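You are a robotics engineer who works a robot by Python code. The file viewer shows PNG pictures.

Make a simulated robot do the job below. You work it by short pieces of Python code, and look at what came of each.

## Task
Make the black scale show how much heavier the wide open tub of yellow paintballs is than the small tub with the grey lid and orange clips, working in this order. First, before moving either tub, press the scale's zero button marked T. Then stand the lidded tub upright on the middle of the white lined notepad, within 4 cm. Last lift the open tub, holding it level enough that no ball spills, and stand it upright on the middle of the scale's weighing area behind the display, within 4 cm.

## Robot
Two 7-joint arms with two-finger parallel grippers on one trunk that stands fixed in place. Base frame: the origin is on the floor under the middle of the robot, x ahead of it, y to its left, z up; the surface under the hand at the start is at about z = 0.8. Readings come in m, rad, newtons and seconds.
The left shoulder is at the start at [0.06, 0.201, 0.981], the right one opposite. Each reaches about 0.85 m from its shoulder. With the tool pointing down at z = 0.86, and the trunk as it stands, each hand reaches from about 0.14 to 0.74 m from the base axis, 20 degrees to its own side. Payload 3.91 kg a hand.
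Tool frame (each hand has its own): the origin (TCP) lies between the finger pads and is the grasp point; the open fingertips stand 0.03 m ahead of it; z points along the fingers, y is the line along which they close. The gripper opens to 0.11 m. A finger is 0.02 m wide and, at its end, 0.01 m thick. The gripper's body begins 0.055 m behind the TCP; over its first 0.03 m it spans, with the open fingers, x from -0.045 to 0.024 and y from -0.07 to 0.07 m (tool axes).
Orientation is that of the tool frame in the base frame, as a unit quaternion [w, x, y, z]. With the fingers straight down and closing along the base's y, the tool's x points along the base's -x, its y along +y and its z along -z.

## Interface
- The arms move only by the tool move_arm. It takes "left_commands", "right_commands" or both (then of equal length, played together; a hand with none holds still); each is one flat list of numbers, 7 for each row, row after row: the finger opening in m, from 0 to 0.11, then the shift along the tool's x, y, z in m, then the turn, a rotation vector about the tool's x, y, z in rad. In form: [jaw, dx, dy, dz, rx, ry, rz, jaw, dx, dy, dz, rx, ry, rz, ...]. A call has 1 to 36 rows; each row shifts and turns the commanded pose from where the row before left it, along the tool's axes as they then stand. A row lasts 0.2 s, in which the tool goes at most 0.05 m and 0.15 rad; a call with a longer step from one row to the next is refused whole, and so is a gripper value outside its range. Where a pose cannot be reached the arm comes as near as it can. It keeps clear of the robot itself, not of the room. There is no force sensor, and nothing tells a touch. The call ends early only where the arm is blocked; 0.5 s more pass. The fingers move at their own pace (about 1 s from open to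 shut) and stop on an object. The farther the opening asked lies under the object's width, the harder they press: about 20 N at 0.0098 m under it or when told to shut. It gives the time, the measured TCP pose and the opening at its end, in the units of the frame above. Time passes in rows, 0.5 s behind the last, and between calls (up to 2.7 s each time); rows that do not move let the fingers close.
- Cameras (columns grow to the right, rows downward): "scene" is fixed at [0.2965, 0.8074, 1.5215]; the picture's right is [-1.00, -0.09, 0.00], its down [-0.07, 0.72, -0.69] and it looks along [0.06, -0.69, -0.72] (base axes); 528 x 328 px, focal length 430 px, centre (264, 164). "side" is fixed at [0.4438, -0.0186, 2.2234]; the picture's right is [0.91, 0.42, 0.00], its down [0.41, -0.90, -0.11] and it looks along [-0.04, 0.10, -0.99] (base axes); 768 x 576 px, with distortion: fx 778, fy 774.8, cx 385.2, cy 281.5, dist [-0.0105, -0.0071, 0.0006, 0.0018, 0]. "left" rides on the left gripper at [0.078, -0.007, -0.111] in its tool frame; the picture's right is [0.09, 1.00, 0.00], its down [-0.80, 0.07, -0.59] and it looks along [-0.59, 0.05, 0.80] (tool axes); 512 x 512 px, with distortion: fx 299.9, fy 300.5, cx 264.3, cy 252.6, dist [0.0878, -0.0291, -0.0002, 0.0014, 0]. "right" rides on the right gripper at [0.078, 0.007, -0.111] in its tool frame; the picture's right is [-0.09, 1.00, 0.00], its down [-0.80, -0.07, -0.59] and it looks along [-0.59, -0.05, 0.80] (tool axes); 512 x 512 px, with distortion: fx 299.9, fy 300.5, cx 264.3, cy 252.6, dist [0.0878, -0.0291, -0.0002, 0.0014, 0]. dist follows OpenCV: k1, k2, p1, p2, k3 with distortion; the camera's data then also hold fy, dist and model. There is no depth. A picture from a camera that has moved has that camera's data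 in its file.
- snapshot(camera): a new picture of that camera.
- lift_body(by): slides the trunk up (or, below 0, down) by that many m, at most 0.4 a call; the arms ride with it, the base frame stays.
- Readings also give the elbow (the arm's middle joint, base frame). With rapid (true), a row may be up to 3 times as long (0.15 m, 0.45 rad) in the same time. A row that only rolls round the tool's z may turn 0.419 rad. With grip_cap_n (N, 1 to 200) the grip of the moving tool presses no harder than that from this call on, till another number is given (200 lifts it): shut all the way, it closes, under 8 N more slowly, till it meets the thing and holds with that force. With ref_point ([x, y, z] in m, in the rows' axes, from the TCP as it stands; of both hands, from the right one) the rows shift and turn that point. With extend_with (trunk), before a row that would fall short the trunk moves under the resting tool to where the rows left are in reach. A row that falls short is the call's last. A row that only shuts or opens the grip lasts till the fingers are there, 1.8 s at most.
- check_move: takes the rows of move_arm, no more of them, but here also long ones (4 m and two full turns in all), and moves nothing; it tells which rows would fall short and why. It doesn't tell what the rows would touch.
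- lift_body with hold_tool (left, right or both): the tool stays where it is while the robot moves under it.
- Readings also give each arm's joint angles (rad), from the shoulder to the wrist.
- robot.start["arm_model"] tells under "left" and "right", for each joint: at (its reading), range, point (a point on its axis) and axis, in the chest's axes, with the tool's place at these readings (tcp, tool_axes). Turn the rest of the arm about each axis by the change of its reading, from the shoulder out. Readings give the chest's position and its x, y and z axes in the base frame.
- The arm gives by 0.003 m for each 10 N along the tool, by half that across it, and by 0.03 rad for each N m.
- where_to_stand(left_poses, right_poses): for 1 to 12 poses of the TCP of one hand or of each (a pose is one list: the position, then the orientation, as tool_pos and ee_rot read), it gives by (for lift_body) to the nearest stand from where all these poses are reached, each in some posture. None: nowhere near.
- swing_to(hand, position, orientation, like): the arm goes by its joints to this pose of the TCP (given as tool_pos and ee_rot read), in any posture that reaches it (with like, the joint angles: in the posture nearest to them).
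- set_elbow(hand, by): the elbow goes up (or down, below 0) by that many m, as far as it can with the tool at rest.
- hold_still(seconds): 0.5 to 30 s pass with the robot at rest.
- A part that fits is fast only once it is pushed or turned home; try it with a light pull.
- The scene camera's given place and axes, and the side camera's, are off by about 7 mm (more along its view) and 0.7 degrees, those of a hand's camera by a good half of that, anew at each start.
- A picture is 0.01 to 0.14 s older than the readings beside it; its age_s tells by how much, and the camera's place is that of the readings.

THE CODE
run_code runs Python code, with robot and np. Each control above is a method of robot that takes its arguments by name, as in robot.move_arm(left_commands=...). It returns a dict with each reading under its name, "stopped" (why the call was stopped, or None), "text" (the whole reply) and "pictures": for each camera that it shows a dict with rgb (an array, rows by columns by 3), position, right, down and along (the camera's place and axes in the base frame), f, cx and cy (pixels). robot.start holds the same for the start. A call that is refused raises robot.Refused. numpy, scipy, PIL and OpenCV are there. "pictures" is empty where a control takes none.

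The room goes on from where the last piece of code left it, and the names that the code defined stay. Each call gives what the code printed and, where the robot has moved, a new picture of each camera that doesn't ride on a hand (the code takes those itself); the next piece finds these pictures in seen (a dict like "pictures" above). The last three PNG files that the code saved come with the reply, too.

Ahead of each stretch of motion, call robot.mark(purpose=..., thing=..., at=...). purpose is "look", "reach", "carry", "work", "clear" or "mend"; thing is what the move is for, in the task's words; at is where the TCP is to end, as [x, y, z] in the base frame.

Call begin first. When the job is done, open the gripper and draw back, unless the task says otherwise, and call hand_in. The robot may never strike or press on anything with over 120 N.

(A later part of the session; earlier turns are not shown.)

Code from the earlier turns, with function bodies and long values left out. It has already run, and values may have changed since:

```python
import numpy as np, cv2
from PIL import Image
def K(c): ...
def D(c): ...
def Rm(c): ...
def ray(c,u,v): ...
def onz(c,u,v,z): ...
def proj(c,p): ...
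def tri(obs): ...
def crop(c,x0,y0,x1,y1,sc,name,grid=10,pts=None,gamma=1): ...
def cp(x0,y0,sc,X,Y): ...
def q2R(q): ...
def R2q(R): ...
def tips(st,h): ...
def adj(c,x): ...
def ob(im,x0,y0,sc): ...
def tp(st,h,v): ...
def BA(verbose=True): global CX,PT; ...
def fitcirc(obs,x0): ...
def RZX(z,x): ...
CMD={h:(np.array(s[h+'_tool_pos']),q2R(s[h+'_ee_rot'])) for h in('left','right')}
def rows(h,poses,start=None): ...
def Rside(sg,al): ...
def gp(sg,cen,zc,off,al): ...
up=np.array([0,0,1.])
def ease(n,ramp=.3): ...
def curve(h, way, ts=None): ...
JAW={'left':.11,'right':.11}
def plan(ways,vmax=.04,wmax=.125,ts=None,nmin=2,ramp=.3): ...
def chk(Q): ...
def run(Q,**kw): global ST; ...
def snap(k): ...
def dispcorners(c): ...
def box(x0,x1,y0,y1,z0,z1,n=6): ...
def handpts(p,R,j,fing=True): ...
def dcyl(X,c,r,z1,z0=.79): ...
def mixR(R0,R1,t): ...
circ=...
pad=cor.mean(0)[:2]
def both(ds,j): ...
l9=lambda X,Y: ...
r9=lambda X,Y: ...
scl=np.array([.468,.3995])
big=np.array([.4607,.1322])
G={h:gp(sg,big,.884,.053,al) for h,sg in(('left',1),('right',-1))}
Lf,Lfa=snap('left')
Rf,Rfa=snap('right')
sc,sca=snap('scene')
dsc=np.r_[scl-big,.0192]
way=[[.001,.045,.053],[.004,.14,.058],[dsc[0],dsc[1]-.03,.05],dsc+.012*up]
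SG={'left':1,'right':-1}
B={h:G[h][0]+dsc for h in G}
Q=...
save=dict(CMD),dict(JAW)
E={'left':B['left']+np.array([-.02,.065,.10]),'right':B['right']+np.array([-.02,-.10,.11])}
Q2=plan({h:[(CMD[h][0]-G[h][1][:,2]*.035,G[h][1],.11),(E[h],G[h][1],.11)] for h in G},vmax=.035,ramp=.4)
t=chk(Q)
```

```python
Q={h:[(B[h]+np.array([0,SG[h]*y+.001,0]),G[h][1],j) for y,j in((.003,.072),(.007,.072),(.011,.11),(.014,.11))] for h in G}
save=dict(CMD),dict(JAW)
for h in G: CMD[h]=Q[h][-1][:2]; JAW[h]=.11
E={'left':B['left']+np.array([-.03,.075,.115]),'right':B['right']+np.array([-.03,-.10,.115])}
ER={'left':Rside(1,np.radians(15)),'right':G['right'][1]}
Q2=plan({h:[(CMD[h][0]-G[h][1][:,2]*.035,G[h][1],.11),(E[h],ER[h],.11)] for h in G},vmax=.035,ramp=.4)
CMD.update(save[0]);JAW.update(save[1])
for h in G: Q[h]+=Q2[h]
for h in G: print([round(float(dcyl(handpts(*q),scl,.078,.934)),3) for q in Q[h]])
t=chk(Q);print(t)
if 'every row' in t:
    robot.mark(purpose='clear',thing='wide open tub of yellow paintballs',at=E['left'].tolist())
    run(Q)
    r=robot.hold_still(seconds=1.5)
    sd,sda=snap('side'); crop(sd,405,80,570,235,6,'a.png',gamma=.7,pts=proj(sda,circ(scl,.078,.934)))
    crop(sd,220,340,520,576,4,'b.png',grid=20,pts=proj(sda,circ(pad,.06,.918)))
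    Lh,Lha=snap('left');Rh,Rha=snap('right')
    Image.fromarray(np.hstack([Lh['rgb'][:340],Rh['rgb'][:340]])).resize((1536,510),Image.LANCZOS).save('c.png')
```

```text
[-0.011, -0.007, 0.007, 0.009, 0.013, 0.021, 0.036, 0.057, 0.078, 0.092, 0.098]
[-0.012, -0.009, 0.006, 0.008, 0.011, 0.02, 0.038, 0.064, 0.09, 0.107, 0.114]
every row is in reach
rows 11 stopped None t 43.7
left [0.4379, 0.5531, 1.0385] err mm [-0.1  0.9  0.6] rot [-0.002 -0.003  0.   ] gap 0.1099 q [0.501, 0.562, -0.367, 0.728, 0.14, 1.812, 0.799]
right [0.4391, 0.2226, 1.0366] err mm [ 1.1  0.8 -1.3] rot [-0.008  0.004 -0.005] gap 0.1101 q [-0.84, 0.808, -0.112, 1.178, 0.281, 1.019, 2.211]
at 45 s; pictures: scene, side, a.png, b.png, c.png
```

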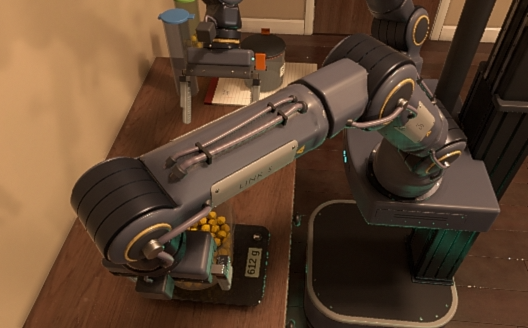

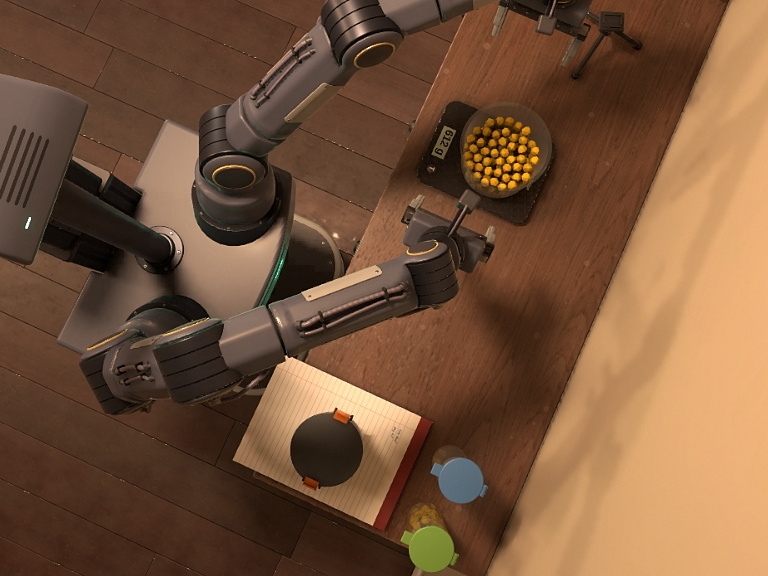

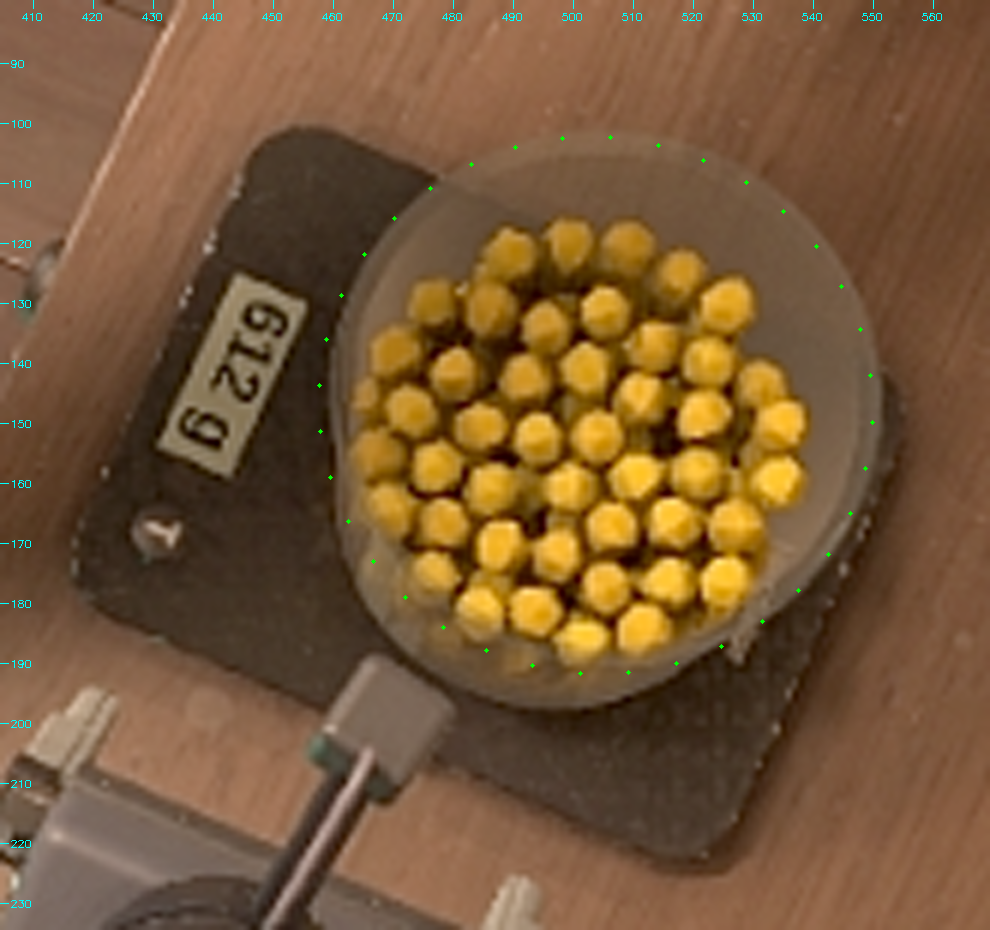

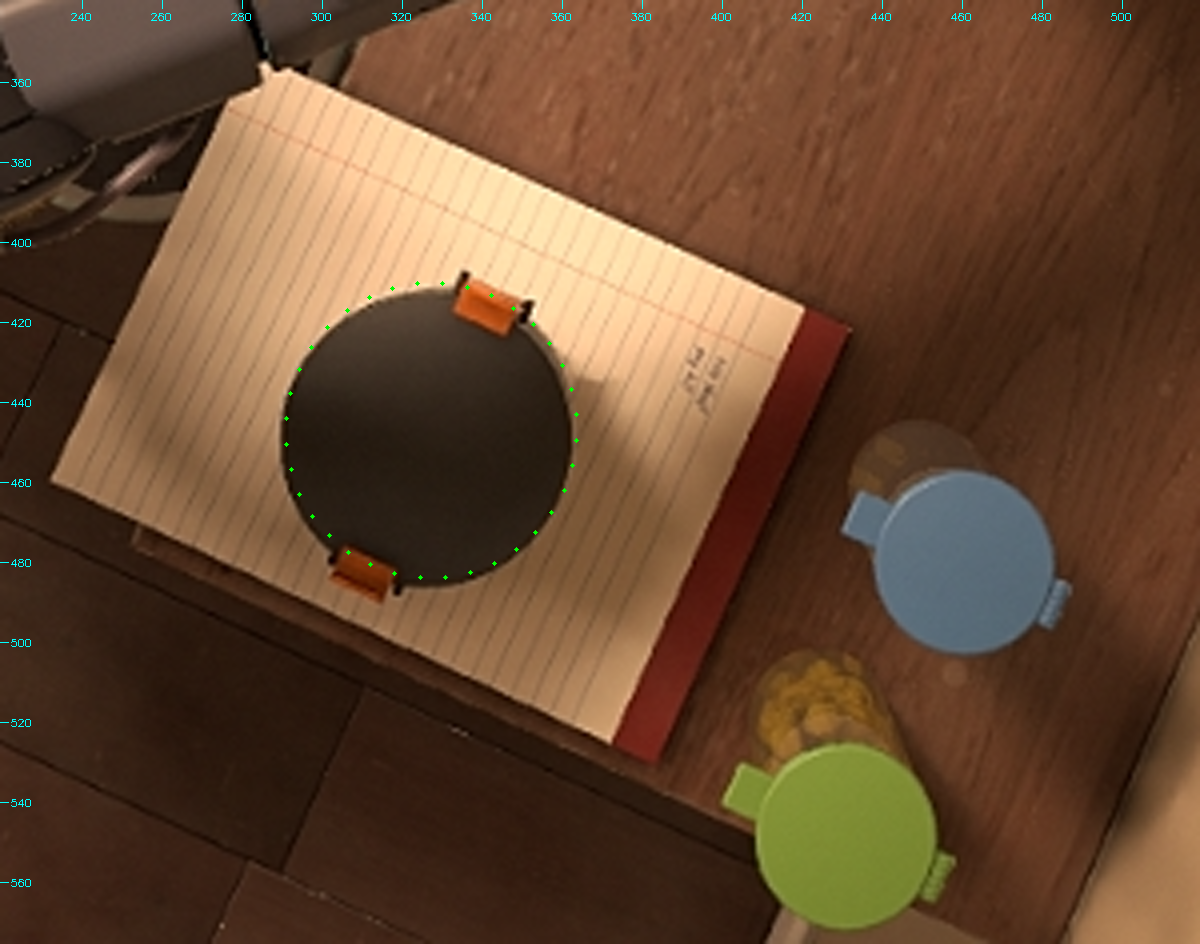

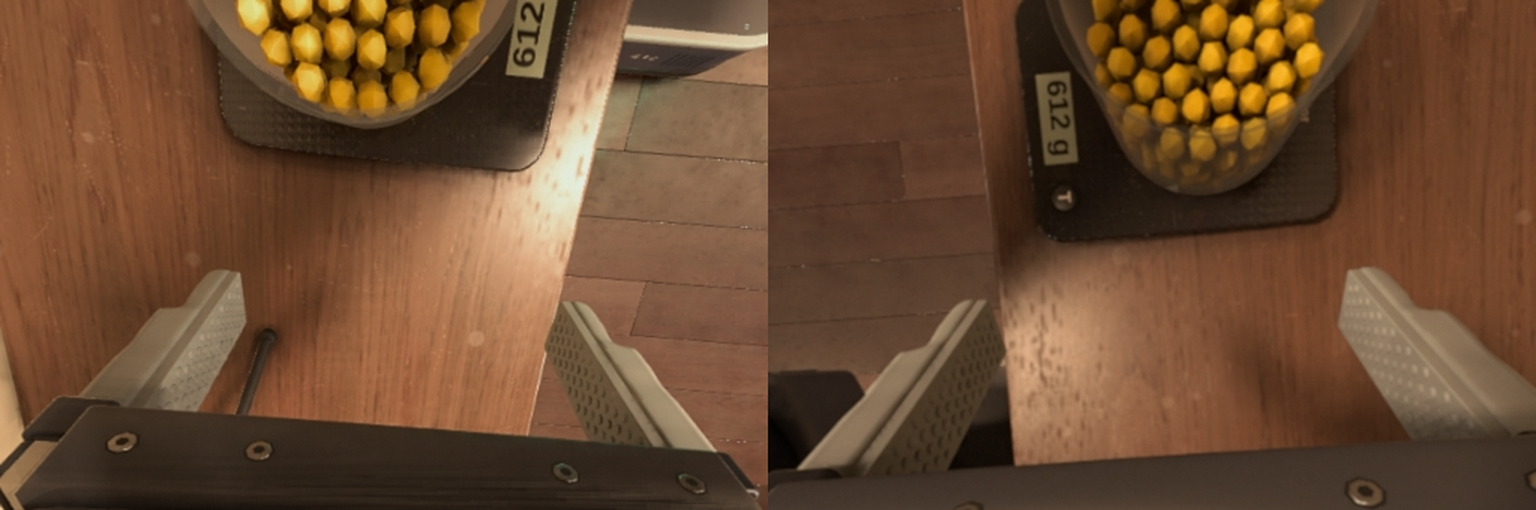

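Request:
hand_in()

```text
Handed in.
```

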